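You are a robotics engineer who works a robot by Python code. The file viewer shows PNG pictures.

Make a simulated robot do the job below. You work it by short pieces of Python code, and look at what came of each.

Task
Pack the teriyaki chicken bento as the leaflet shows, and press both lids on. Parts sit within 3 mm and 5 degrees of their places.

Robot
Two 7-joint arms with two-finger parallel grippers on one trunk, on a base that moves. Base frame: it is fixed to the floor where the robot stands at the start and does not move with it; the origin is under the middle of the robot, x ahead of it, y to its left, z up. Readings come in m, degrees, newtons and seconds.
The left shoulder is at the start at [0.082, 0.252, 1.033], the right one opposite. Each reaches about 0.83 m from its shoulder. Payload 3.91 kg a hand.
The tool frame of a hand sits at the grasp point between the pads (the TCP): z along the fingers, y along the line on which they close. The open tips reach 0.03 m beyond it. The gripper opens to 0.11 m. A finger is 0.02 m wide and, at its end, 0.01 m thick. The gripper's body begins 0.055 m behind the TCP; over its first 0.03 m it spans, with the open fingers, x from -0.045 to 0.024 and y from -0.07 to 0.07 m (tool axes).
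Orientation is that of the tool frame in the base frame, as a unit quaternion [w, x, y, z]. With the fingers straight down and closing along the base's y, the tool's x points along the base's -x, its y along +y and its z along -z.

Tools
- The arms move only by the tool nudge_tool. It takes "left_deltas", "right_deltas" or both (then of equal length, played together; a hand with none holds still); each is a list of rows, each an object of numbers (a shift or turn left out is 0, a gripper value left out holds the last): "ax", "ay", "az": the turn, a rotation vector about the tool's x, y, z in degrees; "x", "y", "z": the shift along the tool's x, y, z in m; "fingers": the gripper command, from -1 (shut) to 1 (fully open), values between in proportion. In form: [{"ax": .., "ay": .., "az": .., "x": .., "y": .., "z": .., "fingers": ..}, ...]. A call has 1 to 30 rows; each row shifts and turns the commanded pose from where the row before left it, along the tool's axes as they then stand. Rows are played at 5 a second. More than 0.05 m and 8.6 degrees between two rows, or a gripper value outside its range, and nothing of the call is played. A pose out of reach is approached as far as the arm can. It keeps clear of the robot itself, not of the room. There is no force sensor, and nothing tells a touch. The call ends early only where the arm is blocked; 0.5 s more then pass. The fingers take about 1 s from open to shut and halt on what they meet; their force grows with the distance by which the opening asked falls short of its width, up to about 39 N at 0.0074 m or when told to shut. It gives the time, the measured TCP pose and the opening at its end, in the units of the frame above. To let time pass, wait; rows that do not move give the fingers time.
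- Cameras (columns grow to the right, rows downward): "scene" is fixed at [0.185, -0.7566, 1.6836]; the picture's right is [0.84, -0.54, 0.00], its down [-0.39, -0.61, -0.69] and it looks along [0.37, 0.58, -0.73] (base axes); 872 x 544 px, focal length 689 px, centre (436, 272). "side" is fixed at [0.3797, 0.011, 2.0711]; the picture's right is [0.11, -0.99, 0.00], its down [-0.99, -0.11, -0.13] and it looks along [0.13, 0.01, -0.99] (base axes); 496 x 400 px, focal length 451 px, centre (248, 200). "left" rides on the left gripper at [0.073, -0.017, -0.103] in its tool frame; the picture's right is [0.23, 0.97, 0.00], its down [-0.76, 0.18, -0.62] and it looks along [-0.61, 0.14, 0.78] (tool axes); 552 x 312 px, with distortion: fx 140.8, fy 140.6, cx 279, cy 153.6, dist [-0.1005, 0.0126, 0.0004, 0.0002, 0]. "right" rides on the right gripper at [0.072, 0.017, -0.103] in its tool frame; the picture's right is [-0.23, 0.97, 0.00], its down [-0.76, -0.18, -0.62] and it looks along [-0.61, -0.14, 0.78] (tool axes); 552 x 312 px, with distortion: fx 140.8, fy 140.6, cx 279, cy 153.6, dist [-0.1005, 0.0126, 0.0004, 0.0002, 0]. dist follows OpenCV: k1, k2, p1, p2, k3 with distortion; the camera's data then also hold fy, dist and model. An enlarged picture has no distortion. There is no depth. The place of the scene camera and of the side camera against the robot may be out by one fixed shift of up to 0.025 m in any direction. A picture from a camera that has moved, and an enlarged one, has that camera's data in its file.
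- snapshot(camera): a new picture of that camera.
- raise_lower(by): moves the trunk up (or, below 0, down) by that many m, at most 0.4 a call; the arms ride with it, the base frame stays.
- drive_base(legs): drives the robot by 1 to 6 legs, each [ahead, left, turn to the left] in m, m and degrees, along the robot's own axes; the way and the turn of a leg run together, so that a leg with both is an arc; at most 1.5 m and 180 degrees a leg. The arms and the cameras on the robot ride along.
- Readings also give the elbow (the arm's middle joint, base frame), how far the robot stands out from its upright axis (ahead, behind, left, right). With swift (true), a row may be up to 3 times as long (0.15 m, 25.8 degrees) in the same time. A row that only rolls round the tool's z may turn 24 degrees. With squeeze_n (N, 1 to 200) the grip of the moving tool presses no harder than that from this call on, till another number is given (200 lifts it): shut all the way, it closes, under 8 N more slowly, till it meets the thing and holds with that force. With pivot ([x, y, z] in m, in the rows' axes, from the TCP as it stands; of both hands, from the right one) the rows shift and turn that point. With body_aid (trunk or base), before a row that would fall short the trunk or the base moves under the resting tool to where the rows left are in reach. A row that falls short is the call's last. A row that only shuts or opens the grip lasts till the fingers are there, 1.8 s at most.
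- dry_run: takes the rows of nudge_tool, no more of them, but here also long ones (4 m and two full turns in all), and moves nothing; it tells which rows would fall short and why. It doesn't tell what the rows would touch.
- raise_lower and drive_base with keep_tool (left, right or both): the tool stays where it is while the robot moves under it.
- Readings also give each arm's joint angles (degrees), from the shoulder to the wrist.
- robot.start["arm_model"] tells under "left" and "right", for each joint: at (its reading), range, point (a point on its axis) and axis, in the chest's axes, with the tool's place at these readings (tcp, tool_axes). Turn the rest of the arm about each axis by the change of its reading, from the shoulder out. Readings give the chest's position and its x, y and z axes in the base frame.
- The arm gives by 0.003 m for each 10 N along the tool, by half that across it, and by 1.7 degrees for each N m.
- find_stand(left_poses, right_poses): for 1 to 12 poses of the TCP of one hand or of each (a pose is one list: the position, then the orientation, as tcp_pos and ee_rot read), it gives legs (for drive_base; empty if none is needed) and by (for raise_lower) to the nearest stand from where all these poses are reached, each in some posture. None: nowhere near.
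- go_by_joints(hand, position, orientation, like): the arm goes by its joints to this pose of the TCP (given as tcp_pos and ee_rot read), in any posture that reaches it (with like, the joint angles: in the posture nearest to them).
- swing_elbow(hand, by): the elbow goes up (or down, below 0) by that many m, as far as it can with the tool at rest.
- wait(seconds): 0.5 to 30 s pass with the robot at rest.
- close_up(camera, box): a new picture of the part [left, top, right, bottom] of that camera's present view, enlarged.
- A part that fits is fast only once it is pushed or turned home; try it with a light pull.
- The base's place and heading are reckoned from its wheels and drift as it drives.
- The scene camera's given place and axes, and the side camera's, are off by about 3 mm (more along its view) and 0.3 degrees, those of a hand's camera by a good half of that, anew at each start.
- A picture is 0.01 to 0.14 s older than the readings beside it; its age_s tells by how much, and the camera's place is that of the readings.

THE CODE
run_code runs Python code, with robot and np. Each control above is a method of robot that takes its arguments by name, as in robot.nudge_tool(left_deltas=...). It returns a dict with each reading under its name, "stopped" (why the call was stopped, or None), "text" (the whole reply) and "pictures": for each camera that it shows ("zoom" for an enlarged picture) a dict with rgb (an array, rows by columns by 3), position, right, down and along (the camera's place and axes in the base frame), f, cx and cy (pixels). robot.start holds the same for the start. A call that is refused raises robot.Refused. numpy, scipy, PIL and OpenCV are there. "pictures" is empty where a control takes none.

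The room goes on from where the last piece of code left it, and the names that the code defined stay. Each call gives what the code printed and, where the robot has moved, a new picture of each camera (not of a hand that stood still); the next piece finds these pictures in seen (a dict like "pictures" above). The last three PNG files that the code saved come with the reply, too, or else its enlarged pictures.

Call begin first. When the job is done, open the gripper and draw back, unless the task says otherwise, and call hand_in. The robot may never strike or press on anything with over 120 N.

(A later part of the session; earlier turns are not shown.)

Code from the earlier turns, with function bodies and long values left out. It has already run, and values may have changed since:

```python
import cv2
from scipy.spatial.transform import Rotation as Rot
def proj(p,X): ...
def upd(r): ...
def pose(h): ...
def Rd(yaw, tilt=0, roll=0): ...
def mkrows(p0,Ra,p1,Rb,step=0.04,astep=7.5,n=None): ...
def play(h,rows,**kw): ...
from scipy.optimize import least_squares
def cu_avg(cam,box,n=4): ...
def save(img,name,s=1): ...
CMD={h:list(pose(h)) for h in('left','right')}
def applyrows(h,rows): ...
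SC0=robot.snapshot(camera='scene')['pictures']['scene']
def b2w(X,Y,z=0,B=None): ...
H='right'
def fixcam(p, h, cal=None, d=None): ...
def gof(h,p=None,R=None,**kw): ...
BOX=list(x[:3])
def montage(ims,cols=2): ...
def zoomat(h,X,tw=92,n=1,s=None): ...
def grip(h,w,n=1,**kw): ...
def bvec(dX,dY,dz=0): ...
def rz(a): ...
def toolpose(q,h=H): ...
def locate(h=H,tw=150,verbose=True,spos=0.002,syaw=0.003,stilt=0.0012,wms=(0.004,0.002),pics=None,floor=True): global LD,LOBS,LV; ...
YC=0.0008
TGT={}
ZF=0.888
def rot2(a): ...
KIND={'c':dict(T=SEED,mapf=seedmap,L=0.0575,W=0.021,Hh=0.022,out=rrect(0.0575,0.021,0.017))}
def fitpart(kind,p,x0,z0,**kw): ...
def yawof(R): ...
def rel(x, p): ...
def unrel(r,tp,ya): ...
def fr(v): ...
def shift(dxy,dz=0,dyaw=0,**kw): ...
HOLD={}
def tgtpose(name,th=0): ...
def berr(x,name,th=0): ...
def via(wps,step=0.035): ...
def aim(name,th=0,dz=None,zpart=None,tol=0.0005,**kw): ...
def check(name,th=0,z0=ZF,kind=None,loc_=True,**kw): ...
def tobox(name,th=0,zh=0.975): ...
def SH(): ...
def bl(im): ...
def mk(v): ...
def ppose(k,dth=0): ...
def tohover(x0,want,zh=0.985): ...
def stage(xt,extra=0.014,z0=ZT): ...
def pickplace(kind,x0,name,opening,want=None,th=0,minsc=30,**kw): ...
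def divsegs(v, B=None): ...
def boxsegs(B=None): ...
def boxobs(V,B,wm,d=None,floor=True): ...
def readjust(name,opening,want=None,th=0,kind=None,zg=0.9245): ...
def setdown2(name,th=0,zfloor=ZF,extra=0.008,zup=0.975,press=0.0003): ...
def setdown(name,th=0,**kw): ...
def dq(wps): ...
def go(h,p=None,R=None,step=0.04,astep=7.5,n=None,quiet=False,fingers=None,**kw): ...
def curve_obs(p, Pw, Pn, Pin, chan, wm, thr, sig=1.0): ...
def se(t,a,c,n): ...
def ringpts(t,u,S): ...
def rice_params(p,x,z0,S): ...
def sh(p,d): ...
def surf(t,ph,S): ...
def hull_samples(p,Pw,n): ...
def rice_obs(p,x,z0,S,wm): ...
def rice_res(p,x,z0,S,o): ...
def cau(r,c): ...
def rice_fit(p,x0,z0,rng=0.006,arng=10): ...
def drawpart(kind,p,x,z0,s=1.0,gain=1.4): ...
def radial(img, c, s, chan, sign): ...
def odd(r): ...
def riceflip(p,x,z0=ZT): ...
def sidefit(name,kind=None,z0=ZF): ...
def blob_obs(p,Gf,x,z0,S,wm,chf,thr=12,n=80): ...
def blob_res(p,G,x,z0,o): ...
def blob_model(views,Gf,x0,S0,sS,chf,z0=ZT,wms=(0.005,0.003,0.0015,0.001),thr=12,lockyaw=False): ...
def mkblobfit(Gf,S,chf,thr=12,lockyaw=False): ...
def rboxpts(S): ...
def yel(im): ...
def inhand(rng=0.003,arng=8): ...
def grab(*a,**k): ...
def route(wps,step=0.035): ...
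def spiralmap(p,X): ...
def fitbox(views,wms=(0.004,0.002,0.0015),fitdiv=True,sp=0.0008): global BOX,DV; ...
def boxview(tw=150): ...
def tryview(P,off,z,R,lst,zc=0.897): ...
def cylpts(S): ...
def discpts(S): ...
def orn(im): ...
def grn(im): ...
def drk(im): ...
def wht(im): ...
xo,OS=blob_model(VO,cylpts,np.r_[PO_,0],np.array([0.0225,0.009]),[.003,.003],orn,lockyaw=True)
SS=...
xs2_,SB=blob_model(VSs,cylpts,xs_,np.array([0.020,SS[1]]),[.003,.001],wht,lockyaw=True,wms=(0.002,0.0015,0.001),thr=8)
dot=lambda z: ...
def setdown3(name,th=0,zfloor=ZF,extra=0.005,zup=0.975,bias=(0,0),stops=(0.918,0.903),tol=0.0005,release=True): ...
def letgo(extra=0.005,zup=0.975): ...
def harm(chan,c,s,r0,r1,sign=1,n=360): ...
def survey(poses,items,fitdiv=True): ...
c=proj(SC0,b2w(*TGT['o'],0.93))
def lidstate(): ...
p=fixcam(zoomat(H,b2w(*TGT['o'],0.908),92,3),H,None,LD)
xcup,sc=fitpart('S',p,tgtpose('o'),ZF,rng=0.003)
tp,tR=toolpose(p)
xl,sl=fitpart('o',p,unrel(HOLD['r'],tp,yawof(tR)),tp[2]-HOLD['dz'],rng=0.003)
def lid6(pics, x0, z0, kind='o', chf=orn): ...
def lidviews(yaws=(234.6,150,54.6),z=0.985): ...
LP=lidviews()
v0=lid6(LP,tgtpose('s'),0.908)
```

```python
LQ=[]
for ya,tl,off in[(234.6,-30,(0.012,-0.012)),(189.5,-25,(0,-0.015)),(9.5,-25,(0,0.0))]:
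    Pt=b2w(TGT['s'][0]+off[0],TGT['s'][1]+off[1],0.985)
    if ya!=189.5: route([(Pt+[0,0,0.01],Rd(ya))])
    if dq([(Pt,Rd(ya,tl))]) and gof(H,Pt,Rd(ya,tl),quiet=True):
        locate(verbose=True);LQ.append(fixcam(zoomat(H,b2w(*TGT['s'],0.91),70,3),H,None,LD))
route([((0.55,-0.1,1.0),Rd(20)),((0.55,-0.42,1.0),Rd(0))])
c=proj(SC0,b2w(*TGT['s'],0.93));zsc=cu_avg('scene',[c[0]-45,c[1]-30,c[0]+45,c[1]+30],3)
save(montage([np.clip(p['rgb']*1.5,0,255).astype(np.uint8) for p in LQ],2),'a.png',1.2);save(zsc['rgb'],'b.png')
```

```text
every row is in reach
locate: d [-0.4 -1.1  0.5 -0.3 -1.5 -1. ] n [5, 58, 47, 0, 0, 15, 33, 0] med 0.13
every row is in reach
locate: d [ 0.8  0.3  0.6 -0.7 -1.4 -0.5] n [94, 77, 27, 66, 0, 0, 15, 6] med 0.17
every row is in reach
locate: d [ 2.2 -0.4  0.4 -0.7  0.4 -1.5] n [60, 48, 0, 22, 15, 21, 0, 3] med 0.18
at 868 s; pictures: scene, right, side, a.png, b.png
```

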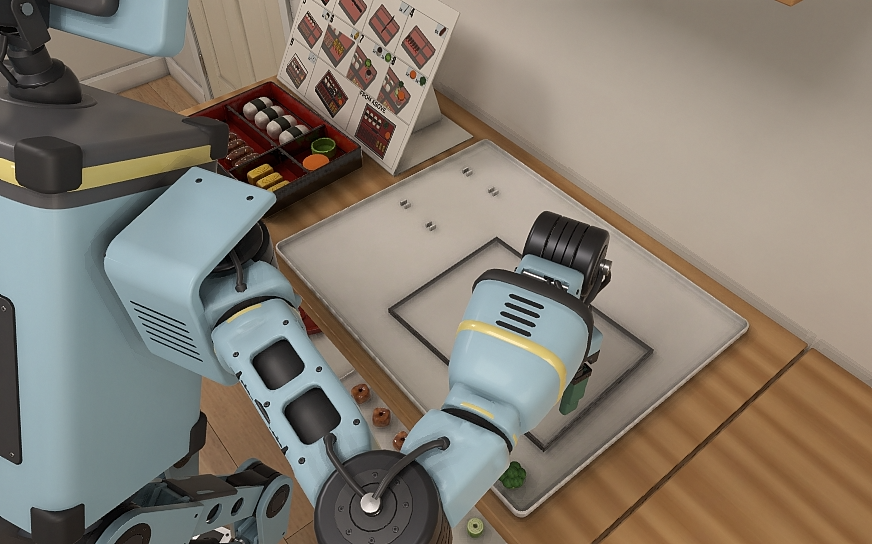

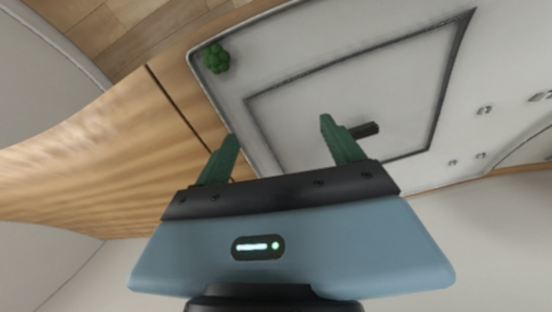

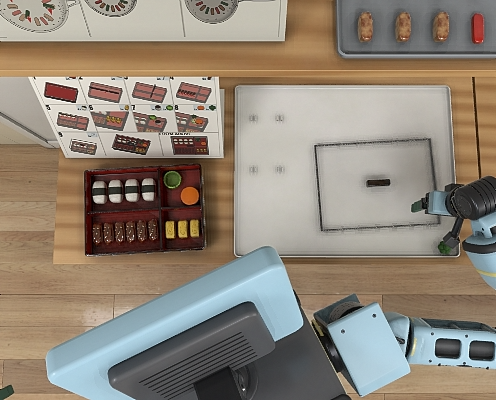

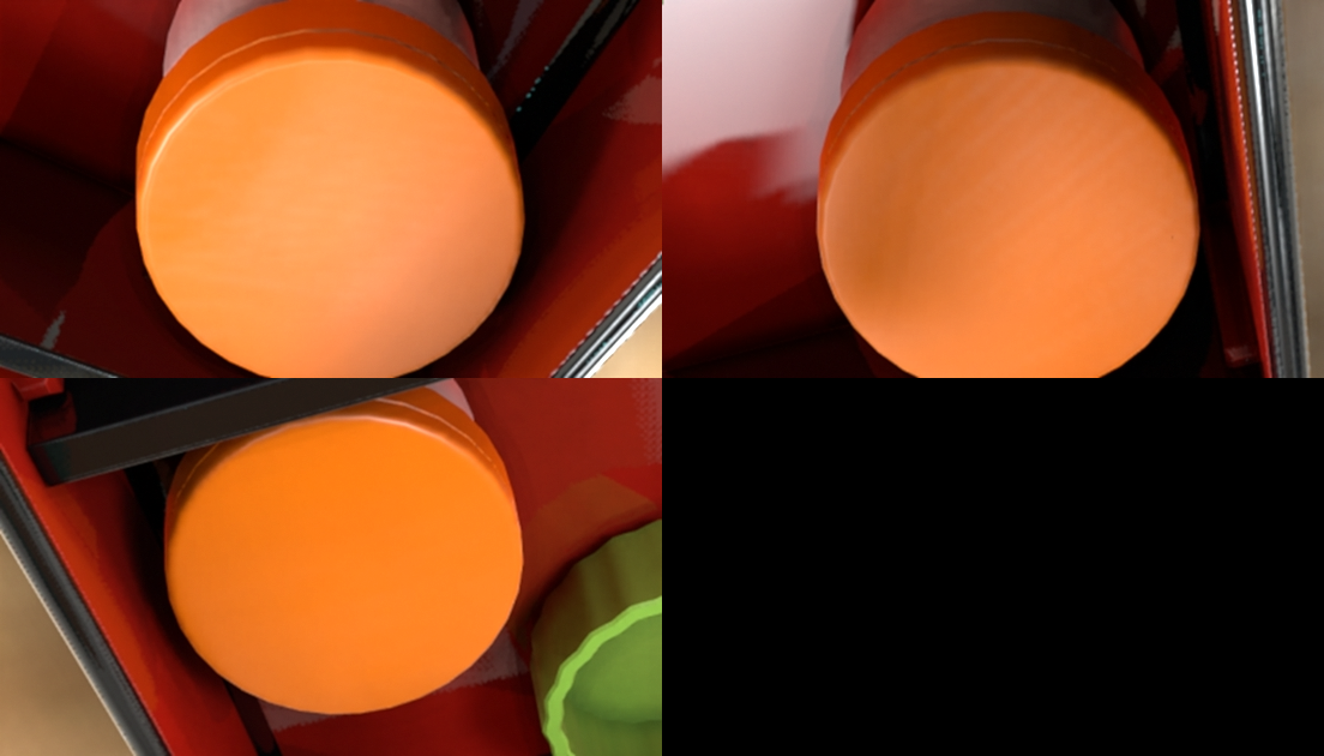

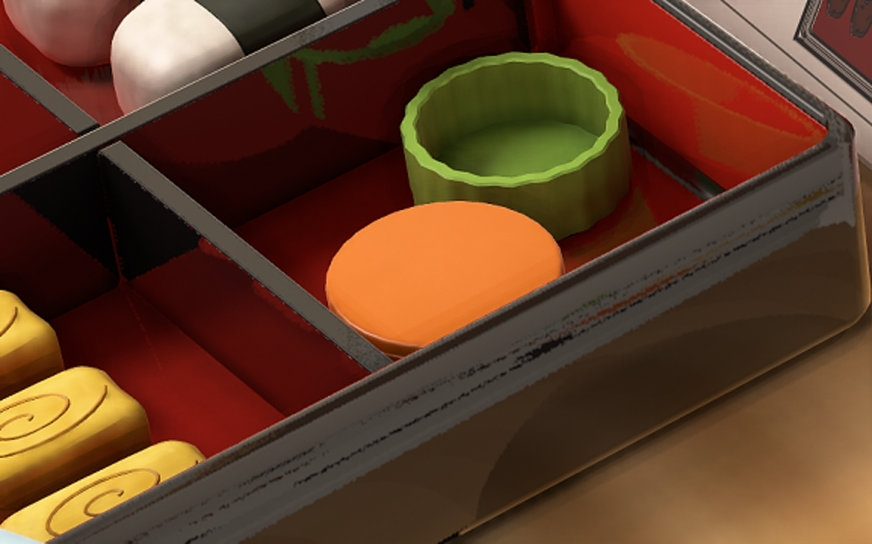

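```python
import inspect
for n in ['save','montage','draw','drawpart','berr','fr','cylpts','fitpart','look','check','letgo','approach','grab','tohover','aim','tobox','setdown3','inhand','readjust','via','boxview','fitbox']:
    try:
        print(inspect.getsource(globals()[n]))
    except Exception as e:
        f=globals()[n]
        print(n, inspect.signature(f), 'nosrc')
print(OS); print(KIND)
v=lid6(LQ+LP,tgtpose('s'),0.908)
v2=lid6(LQ,tgtpose('s'),0.908)
print([ (p['rgb'].shape, np.round(p['position'],3)) for p in LQ+LP])
```

```text
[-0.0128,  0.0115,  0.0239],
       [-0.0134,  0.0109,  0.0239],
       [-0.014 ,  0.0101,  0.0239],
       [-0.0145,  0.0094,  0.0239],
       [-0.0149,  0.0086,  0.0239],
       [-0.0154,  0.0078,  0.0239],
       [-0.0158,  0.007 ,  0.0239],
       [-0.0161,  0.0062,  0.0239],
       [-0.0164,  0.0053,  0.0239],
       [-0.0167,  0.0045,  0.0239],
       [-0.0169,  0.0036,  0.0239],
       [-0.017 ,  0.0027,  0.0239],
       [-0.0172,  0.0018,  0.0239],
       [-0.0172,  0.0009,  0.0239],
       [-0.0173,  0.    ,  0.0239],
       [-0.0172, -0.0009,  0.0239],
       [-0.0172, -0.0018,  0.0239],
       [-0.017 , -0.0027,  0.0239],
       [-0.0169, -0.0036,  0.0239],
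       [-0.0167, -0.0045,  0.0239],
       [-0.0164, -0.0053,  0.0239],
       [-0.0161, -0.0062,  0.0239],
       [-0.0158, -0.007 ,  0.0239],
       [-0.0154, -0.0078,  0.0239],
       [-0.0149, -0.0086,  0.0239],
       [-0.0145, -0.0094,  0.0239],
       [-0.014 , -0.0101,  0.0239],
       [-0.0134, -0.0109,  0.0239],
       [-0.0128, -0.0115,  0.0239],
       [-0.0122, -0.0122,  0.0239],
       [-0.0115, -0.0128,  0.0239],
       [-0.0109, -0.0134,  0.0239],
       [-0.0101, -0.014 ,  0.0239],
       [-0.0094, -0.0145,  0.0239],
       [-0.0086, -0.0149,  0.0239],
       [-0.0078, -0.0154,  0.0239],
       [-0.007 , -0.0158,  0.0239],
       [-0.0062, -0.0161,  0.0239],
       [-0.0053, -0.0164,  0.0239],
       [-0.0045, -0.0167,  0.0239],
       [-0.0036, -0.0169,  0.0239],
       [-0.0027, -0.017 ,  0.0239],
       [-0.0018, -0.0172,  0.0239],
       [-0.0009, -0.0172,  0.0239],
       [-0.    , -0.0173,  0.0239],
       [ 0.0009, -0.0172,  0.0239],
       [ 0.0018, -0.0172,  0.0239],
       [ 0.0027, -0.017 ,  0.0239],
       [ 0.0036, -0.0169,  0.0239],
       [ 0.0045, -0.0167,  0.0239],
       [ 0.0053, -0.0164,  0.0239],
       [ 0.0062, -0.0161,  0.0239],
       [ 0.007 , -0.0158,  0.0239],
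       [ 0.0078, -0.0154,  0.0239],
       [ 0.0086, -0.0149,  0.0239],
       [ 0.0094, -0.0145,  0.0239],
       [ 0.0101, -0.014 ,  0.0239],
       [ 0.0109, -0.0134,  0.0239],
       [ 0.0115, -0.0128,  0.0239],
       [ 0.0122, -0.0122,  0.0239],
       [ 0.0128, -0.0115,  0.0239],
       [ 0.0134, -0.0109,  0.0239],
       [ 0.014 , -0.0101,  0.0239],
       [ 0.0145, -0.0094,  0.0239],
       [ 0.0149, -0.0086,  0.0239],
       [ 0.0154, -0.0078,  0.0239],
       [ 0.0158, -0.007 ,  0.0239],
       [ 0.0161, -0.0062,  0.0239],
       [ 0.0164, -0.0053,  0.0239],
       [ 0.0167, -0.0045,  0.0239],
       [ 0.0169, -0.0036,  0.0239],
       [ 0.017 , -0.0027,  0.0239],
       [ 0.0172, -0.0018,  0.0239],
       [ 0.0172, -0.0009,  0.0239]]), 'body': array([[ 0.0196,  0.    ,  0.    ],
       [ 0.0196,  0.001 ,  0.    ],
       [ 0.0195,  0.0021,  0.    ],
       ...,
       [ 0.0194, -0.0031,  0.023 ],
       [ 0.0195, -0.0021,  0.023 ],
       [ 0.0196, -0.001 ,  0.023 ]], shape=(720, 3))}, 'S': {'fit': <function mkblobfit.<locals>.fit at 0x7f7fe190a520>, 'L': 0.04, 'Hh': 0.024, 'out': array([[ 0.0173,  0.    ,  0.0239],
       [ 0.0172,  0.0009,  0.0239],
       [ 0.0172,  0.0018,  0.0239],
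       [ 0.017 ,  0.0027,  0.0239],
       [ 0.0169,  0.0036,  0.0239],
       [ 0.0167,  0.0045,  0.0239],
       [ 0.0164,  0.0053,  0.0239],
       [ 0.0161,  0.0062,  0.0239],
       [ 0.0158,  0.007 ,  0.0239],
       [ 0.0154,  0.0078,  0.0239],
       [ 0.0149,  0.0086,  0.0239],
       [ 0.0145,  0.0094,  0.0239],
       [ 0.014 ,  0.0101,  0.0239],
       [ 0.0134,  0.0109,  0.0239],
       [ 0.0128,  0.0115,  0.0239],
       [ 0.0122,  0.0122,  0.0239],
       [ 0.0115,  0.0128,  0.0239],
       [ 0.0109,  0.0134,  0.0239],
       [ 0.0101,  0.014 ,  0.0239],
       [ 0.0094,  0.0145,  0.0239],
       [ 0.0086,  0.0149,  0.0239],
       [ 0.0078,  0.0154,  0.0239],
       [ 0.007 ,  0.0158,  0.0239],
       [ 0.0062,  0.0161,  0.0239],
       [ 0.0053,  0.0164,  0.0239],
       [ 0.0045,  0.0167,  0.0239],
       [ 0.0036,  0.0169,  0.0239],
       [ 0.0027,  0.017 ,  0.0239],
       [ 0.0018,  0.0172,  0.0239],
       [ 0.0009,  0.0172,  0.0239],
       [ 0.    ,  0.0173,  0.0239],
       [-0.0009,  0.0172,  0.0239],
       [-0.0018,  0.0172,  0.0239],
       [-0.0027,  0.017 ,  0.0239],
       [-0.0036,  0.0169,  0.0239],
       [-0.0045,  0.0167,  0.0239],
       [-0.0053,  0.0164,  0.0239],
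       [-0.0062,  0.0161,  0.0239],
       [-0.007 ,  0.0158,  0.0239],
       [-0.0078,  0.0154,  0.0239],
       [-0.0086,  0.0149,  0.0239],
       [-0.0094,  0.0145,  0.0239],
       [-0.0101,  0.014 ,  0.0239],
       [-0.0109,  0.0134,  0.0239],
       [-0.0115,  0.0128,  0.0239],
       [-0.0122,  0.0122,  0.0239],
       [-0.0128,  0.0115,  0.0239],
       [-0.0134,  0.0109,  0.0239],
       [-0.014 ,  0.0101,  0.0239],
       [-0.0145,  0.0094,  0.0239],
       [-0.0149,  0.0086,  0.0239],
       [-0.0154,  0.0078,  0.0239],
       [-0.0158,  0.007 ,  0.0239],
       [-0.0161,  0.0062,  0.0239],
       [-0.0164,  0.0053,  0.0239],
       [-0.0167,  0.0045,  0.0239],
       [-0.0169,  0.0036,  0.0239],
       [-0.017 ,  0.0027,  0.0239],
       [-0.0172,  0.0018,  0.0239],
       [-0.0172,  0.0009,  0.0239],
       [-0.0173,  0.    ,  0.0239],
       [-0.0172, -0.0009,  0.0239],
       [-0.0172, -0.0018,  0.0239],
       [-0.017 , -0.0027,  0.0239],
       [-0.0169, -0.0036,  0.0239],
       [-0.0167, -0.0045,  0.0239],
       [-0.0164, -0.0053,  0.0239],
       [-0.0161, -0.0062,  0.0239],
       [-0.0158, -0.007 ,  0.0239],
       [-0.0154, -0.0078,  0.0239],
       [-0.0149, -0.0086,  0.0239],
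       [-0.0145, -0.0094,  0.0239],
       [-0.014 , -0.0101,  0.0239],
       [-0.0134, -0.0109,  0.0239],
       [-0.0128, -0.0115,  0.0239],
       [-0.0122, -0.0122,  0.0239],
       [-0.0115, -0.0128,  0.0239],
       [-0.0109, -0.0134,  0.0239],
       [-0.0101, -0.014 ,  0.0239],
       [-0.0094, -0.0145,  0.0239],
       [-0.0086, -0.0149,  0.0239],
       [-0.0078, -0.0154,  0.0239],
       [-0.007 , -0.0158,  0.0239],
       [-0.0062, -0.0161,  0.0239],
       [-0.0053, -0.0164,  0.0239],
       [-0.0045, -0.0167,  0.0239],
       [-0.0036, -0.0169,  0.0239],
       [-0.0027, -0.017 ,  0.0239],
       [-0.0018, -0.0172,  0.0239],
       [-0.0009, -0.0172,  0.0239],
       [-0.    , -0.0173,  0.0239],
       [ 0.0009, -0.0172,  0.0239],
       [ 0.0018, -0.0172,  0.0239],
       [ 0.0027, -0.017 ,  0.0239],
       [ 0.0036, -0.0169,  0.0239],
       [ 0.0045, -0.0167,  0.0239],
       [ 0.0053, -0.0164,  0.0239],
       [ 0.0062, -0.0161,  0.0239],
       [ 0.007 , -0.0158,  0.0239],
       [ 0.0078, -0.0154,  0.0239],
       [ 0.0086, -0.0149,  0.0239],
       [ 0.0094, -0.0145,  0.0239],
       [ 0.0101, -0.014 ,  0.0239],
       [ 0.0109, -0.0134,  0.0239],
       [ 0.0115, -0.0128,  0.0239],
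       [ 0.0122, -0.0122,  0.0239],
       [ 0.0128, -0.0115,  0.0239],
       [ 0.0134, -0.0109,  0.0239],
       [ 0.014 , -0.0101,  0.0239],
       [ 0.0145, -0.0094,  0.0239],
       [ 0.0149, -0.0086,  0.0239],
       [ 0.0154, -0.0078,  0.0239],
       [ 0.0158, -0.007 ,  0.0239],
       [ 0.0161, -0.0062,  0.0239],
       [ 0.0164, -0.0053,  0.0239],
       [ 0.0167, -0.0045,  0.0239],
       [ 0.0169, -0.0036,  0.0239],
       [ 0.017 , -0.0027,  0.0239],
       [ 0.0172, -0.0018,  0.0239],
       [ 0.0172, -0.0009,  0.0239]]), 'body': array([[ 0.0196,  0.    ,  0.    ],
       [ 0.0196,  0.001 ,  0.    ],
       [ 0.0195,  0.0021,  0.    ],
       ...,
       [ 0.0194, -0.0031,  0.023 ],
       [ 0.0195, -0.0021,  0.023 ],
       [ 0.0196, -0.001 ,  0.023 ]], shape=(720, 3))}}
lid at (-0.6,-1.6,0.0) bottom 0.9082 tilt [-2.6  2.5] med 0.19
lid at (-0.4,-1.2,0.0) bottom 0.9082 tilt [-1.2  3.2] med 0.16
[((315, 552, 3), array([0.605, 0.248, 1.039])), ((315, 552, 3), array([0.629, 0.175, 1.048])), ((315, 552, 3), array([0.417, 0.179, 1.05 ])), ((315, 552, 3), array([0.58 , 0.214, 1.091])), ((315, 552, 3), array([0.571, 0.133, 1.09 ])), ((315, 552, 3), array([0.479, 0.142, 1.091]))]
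at 868 s; pictures: none, as the robot has not moved
```

```python
save(montage([cv2.resize(p['rgb'],None,fx=1.4,fy=1.4,interpolation=cv2.INTER_CUBIC) for p in LQ+LP],2),'a.png')
save(zsc['rgb'],'b.png')
```

```text
at 868 s; pictures: a.png, b.png
```

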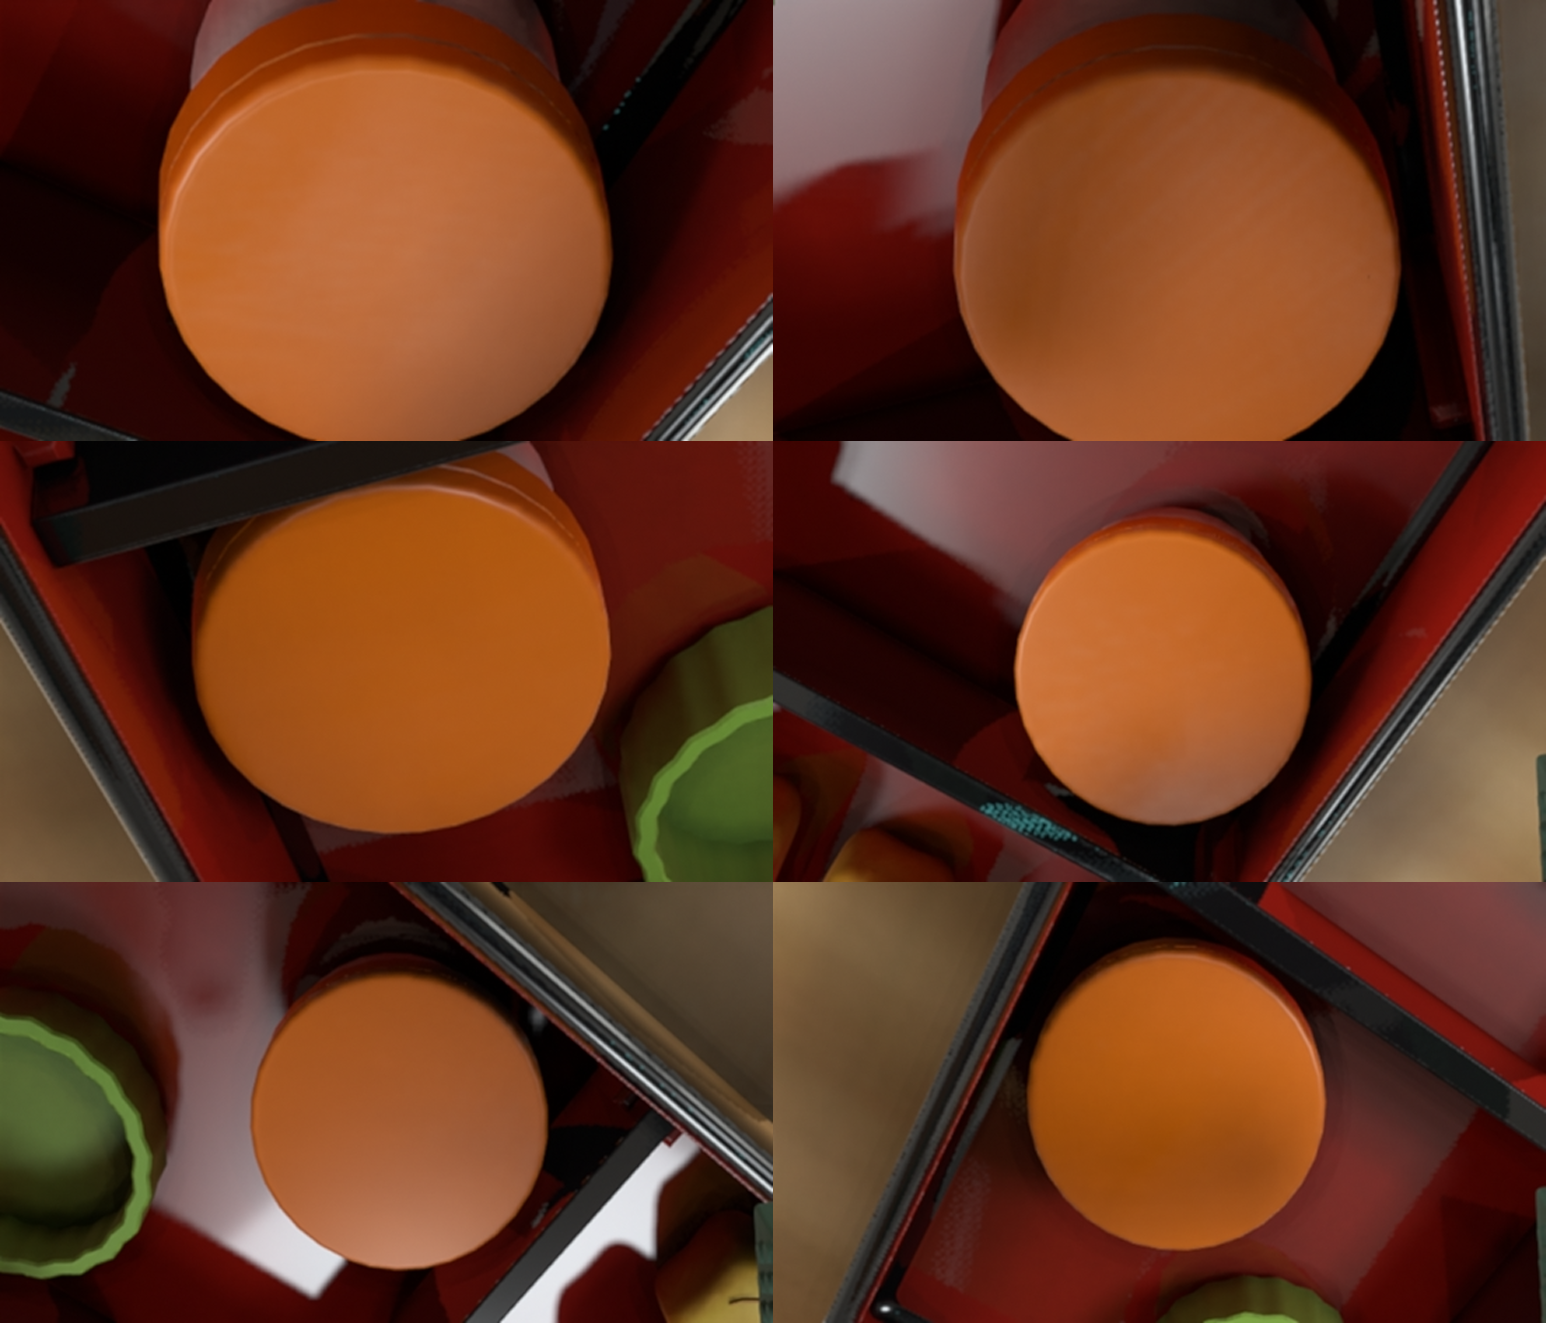

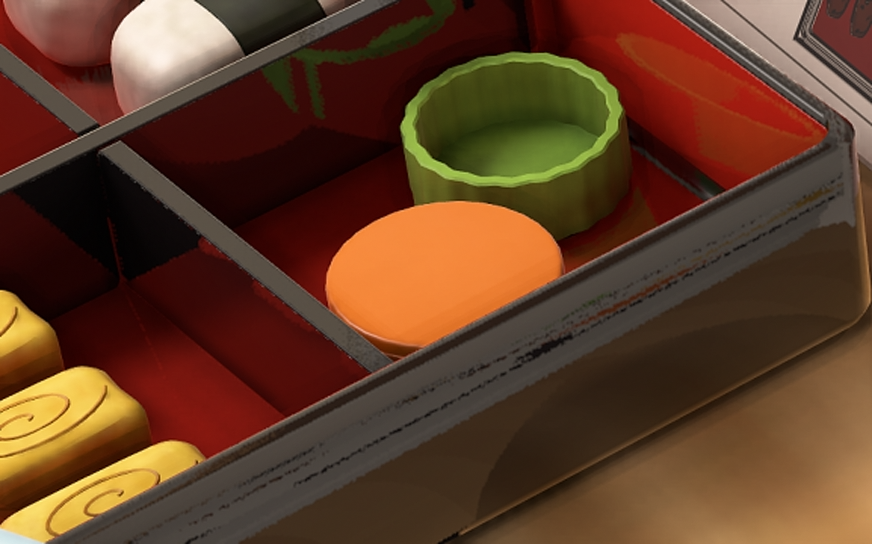

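```python
print(pose(H)[0],CMD[H][0],yawof(CMD[H][1]))
LC=b2w(TGT['s'][0]-0.0005,TGT['s'][1]-0.0013)[:2]
ya=BOX[2]
xy=LC-rot2(ya)@np.array([0,YC])
ok=route([((0.55,-0.1,0.995),None),((0.53,0.04,0.995),None),((*xy,0.995),Rd(ya))])
print(ok)
if ok:
    print(grip(H,0.0,3,squeeze_n=20))
    gof(H,(*xy,0.958),Rd(ya),step=0.012)
    tp,tR=locate();print(tp,xy,(xy-tp[:2])*1000,yawof(tR))
    p=fixcam(zoomat(H,np.r_[LC,0.917],110,2),H,None,LD);save(p['rgb'],'a.png',2)
```

```text
[ 0.5492 -0.4234  0.9984] [ 0.5495 -0.422   0.999 ] 0.13750968748533718
True
0.0002
 right at [0.5285 0.177  0.9602] err [-1.  -1.1  2.2] ang [ 0.1 -0.1 -0.2] open 0.0002 q [114  21 -86  97  88 -93  98]
locate: d [ 0.3 -0.  -0.6 -2.   0.6 -0.6] n [28, 48, 0, 30, 52, 16, 0, 18] med 0.16
[0.5293 0.1764 0.96  ] [0.5295 0.1781] [0.1929 1.7226] 9.376311232375809
at 878 s; pictures: scene, right, side, a.png
```

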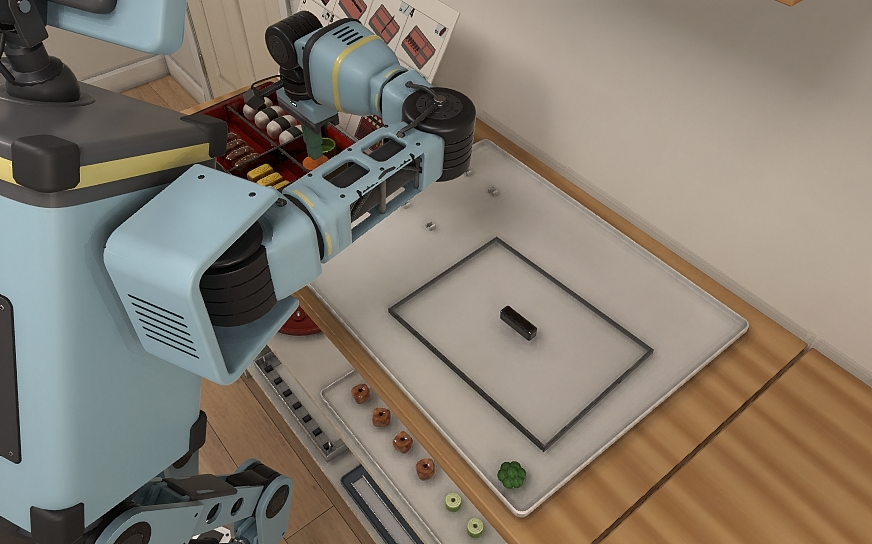

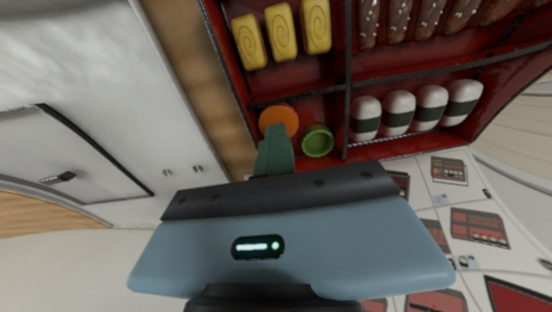

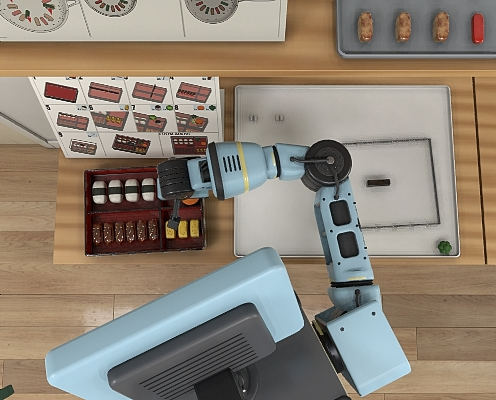

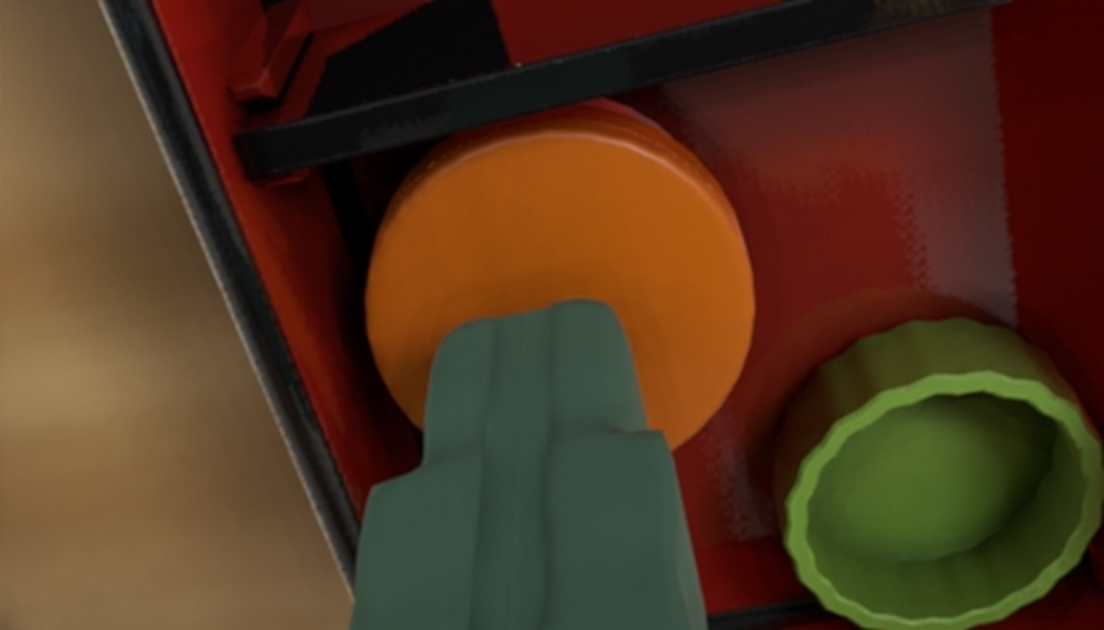

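```python
shift(np.array([0.0002,0.0017]),-0.007,step=0.004,quiet=True)
tp,tR=locate();print(tp,(xy-tp[:2])*1000,CMD[H][0])
shift((xy-tp[:2])*0.7,0,quiet=True)
PZ=[]
def pressstep(dz):
    rows=mkrows(CMD[H][0],CMD[H][1],CMD[H][0]+[0,0,dz],CMD[H][1],n=1)
    r=play(H,rows);applyrows(H,rows)
    tp,tR=locate(verbose=False);pp,RR=pose(H)
    a=np.degrees((RR*CMD[H][1].inv()).as_rotvec())
    print('cmd %.4f read %.4f loc %.4f'%(CMD[H][0][2],pp[2],tp[2]),'xy',np.round((tp[:2]-xy)*1000,1),'ang',np.round(a,1),r.get('stopped'))
    PZ.append(fixcam(zoomat(H,np.r_[LC,0.917],110,1),H,None,LD))
for i in range(5): pressstep(-0.002)
save(montage([p['rgb'] for p in PZ],2),'a.png',1.3)
```

```text
locate: d [-0.4 -0.2 -0.2 -1.   0.3 -0.8] n [27, 46, 0, 15, 39, 16, 0, 20] med 0.15
[0.53   0.1774 0.9547] [-0.544   0.7245] [0.5291 0.1791 0.9523]
cmd 0.9503 read 0.9530 loc 0.9538 xy [-1. -1.] ang [ 0. -0.  0.] None
cmd 0.9483 read 0.9512 loc 0.9515 xy [-0.4 -0.2] ang [-0.1  0.1  0. ] None
cmd 0.9463 read 0.9478 loc 0.9484 xy [-0.5 -0.2] ang [ 0. -0.  0.] None
cmd 0.9443 read 0.9467 loc 0.9472 xy [-0.5 -0.2] ang [ 0. -0.  0.] None
cmd 0.9423 read 0.9456 loc 0.9460 xy [-0.6 -0.1] ang [ 0.1 -0.2  0.1] None
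at 882 s; pictures: scene, right, side, a.png
```

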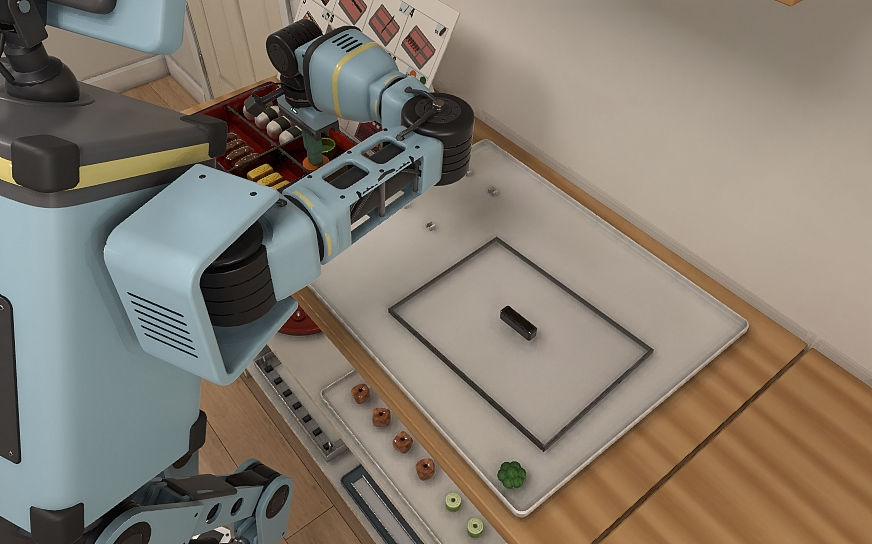

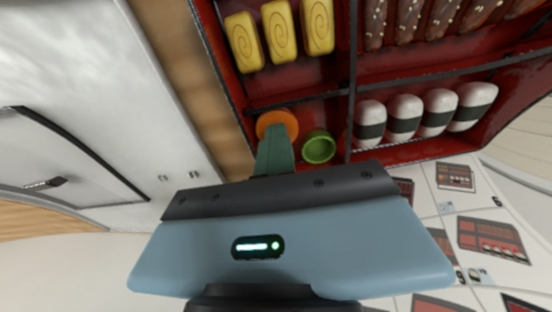

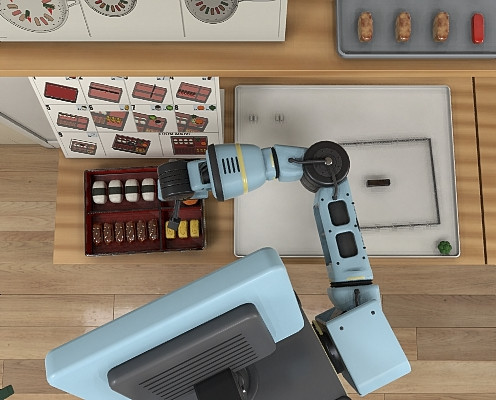

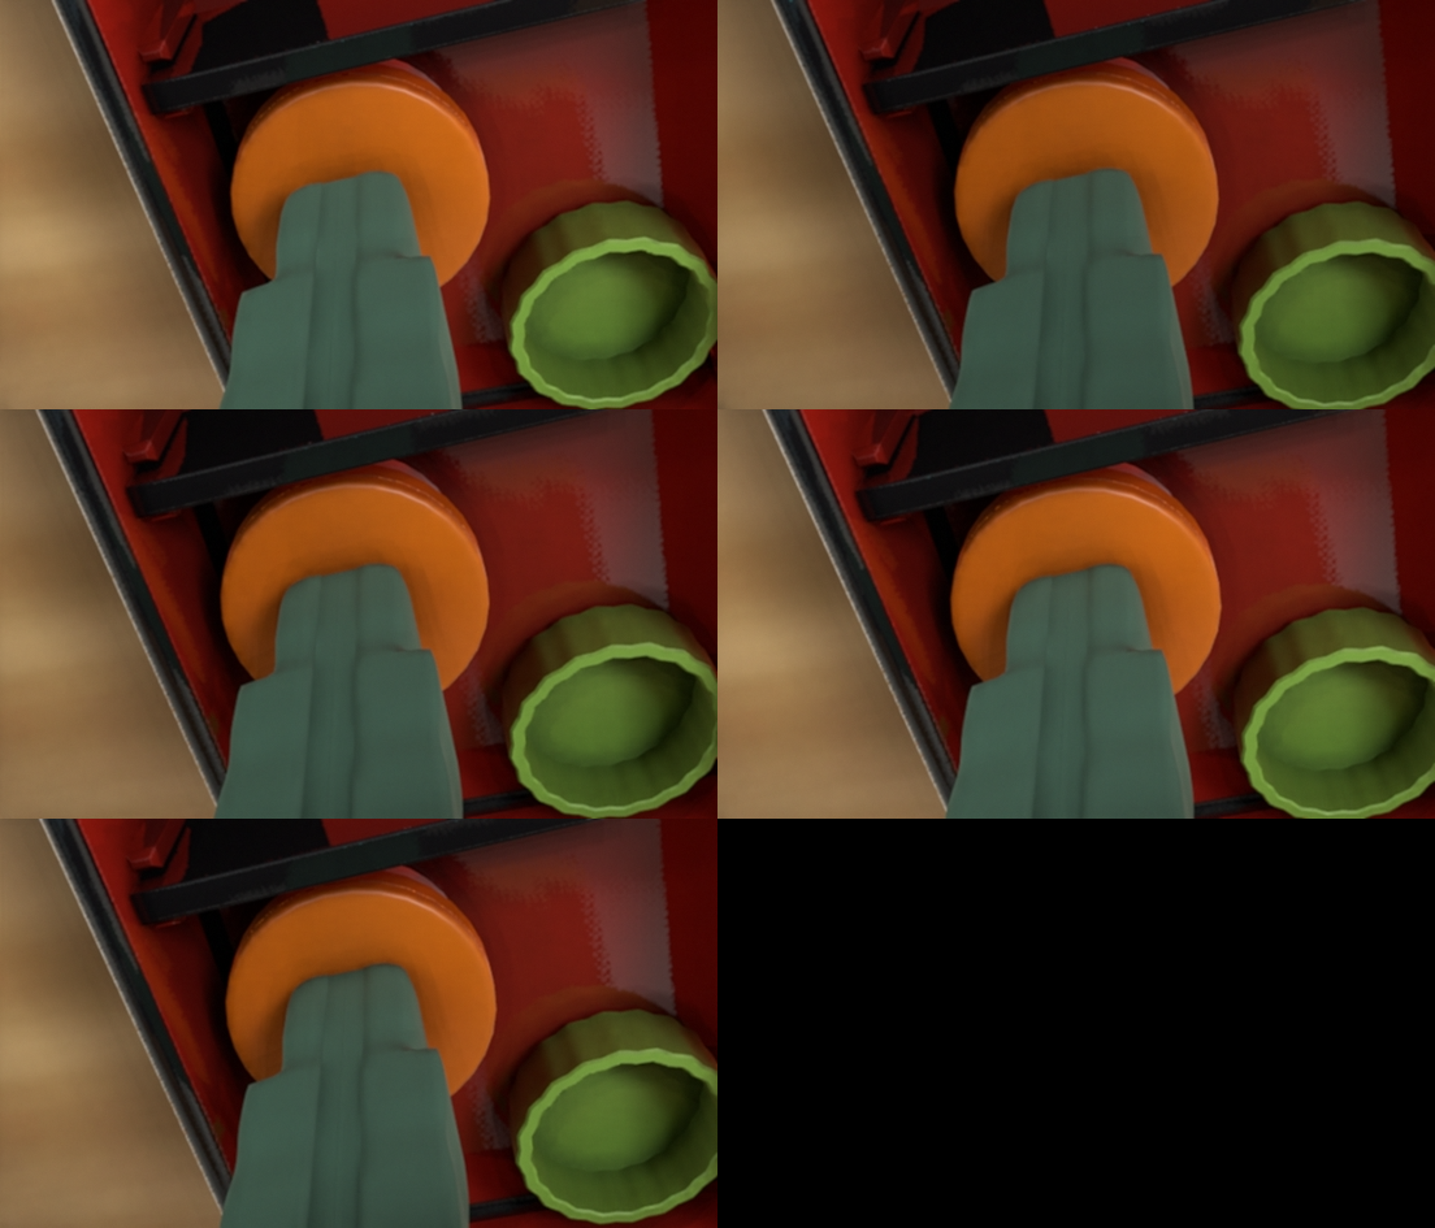

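```python
PZ0=PZ;PZ=[PZ0[-1]]
for i in range(4): pressstep(-0.002)
save(montage([p['rgb'] for p in PZ],2),'a.png',1.3)
```

```text
cmd 0.9403 read 0.9455 loc 0.9460 xy [-0.6 -0.1] ang [ 0.1 -0.2  0. ] None
cmd 0.9383 read 0.9454 loc 0.9459 xy [-0.6  0.1] ang [ 0.1 -0.2  0. ] None
cmd 0.9363 read 0.9453 loc 0.9458 xy [-0.5  0.4] ang [-0.1 -0.2  0. ] None
cmd 0.9343 read 0.9450 loc 0.9457 xy [-0.4  0.6] ang [ 0.1 -0.3  0. ] None
at 883 s; pictures: scene, side, a.png
```

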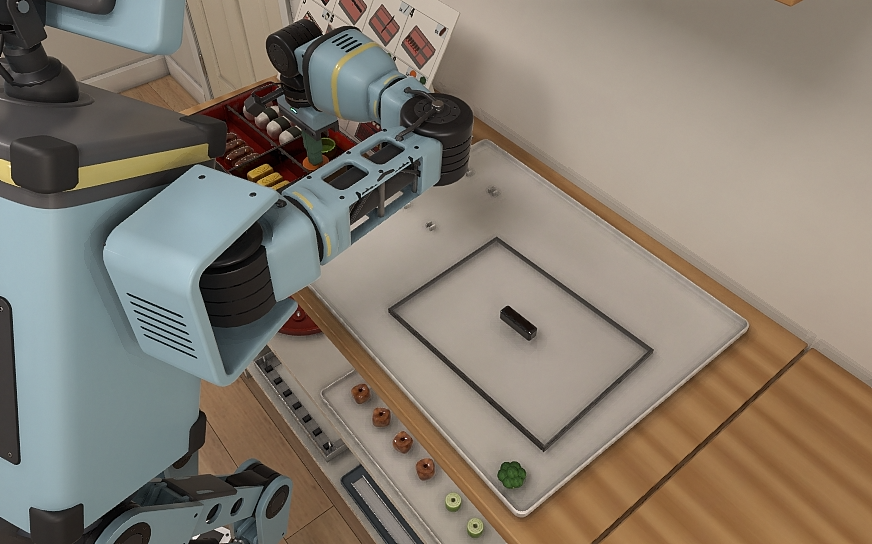

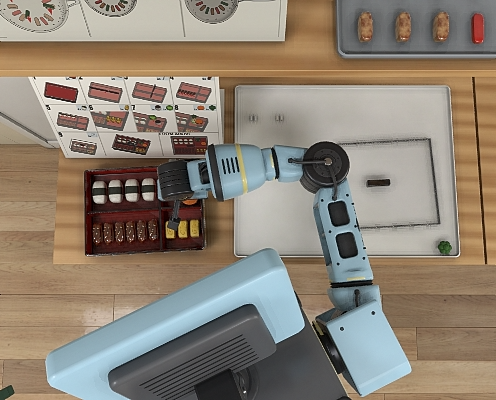

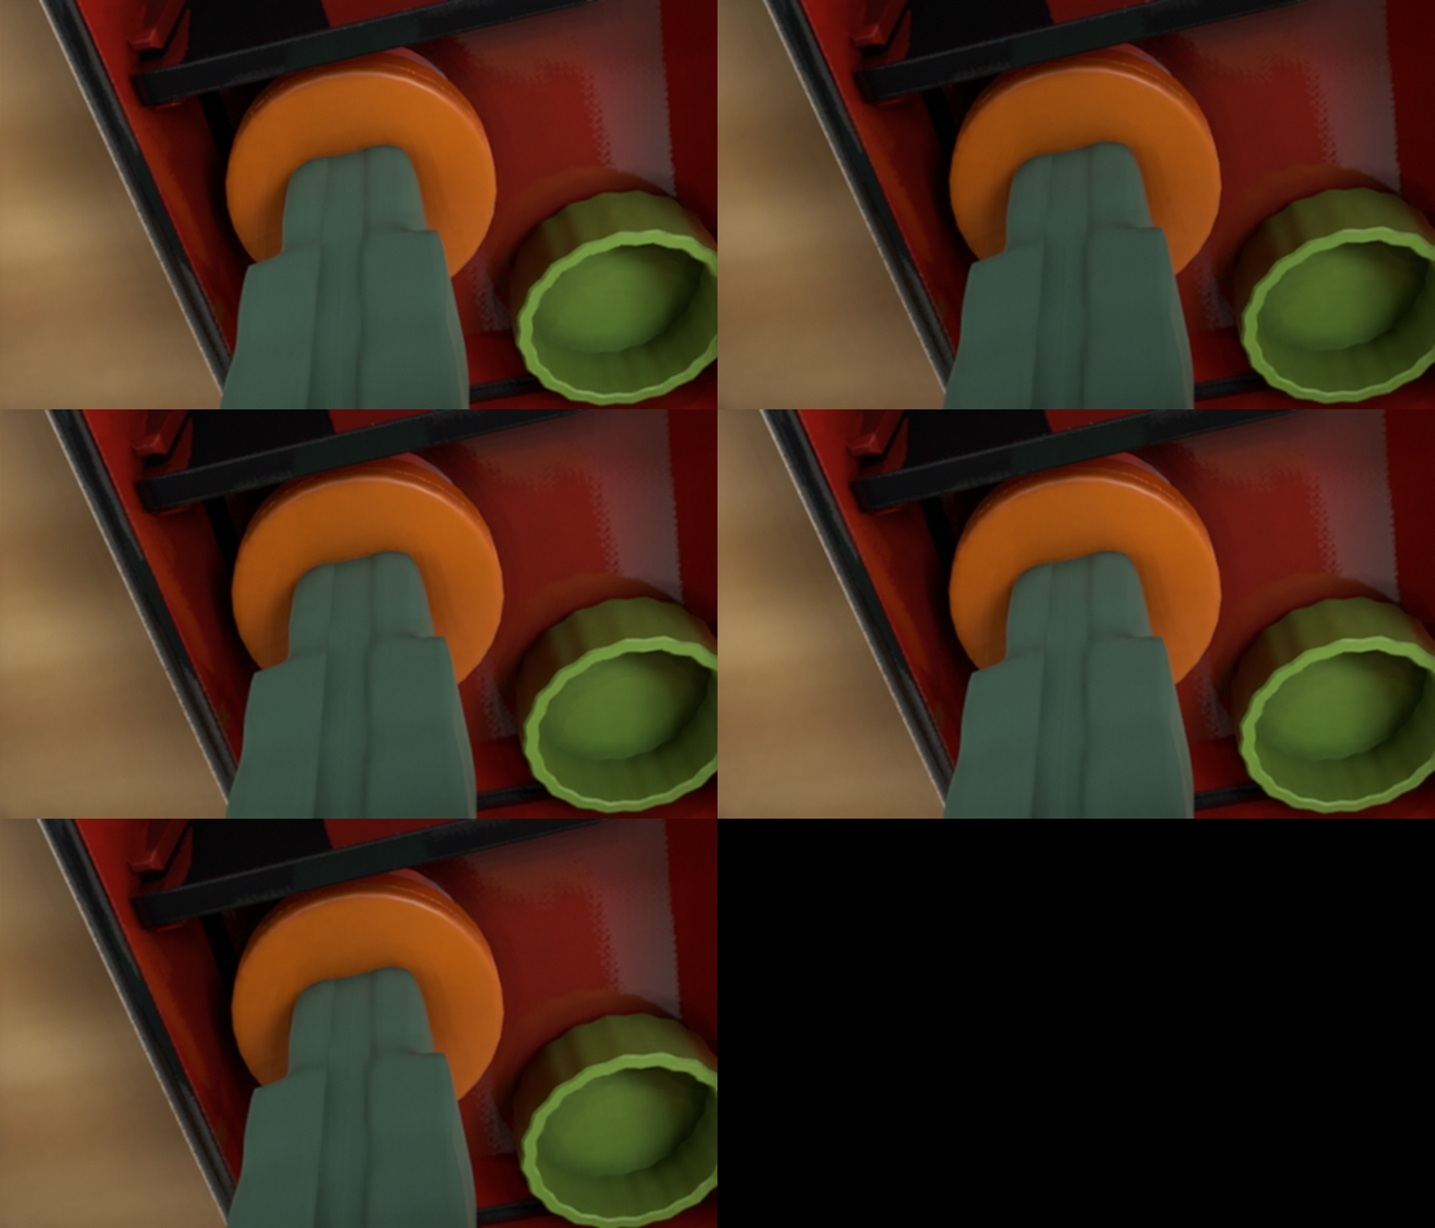

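```python
pressstep(-0.002)
upd(robot.wait(seconds=0.8))
print(pose(H)[0])
go(H,CMD[H][0]+[0,0,0.022],step=0.004,quiet=True)
gof(H,np.r_[CMD[H][0][:2],0.985],step=0.015)
grip(H,0.09,3)
LP2=lidviews((9.5,54.6,150,234.6),z=0.975)
v=lid6(LP2,tgtpose('s'),0.907)
save(montage([p['rgb'] for p in LP2],2),'a.png',1.3)
```

```text
cmd 0.9323 read 0.9450 loc 0.9457 xy [-0.6  0.7] ang [ 0.3 -0.4 -0.1] None
[0.5289 0.179  0.945 ]
 right at [0.5289 0.1784 0.9885] err [ 0.2 -1.3  3.5] ang [-0.1 -0.2  0.1] open 0.0002 q [117  21 -85  96  91 -95  98]
BOX [0.48   0.2885 9.5707] DV [  0.3   0.3  39.7  39.4 922.3   4.6] med 0.14
[[-0.2 -0.4  0.2 -1.3 -0.4 -1.7]
 [ 0.7 -0.9 -0.6 -0.7 -0.7 -0.2]
 [-0.   0.8 -0.6 -0.   0.1  1.1]
 [-0.5  0.5 -0.  -0.1 -0.3 -0.2]]
lid at (-1.4,-1.1,0.0) bottom 0.9084 tilt [-4.5  2.5] med 0.17
at 897 s; pictures: scene, right, side, a.png
```

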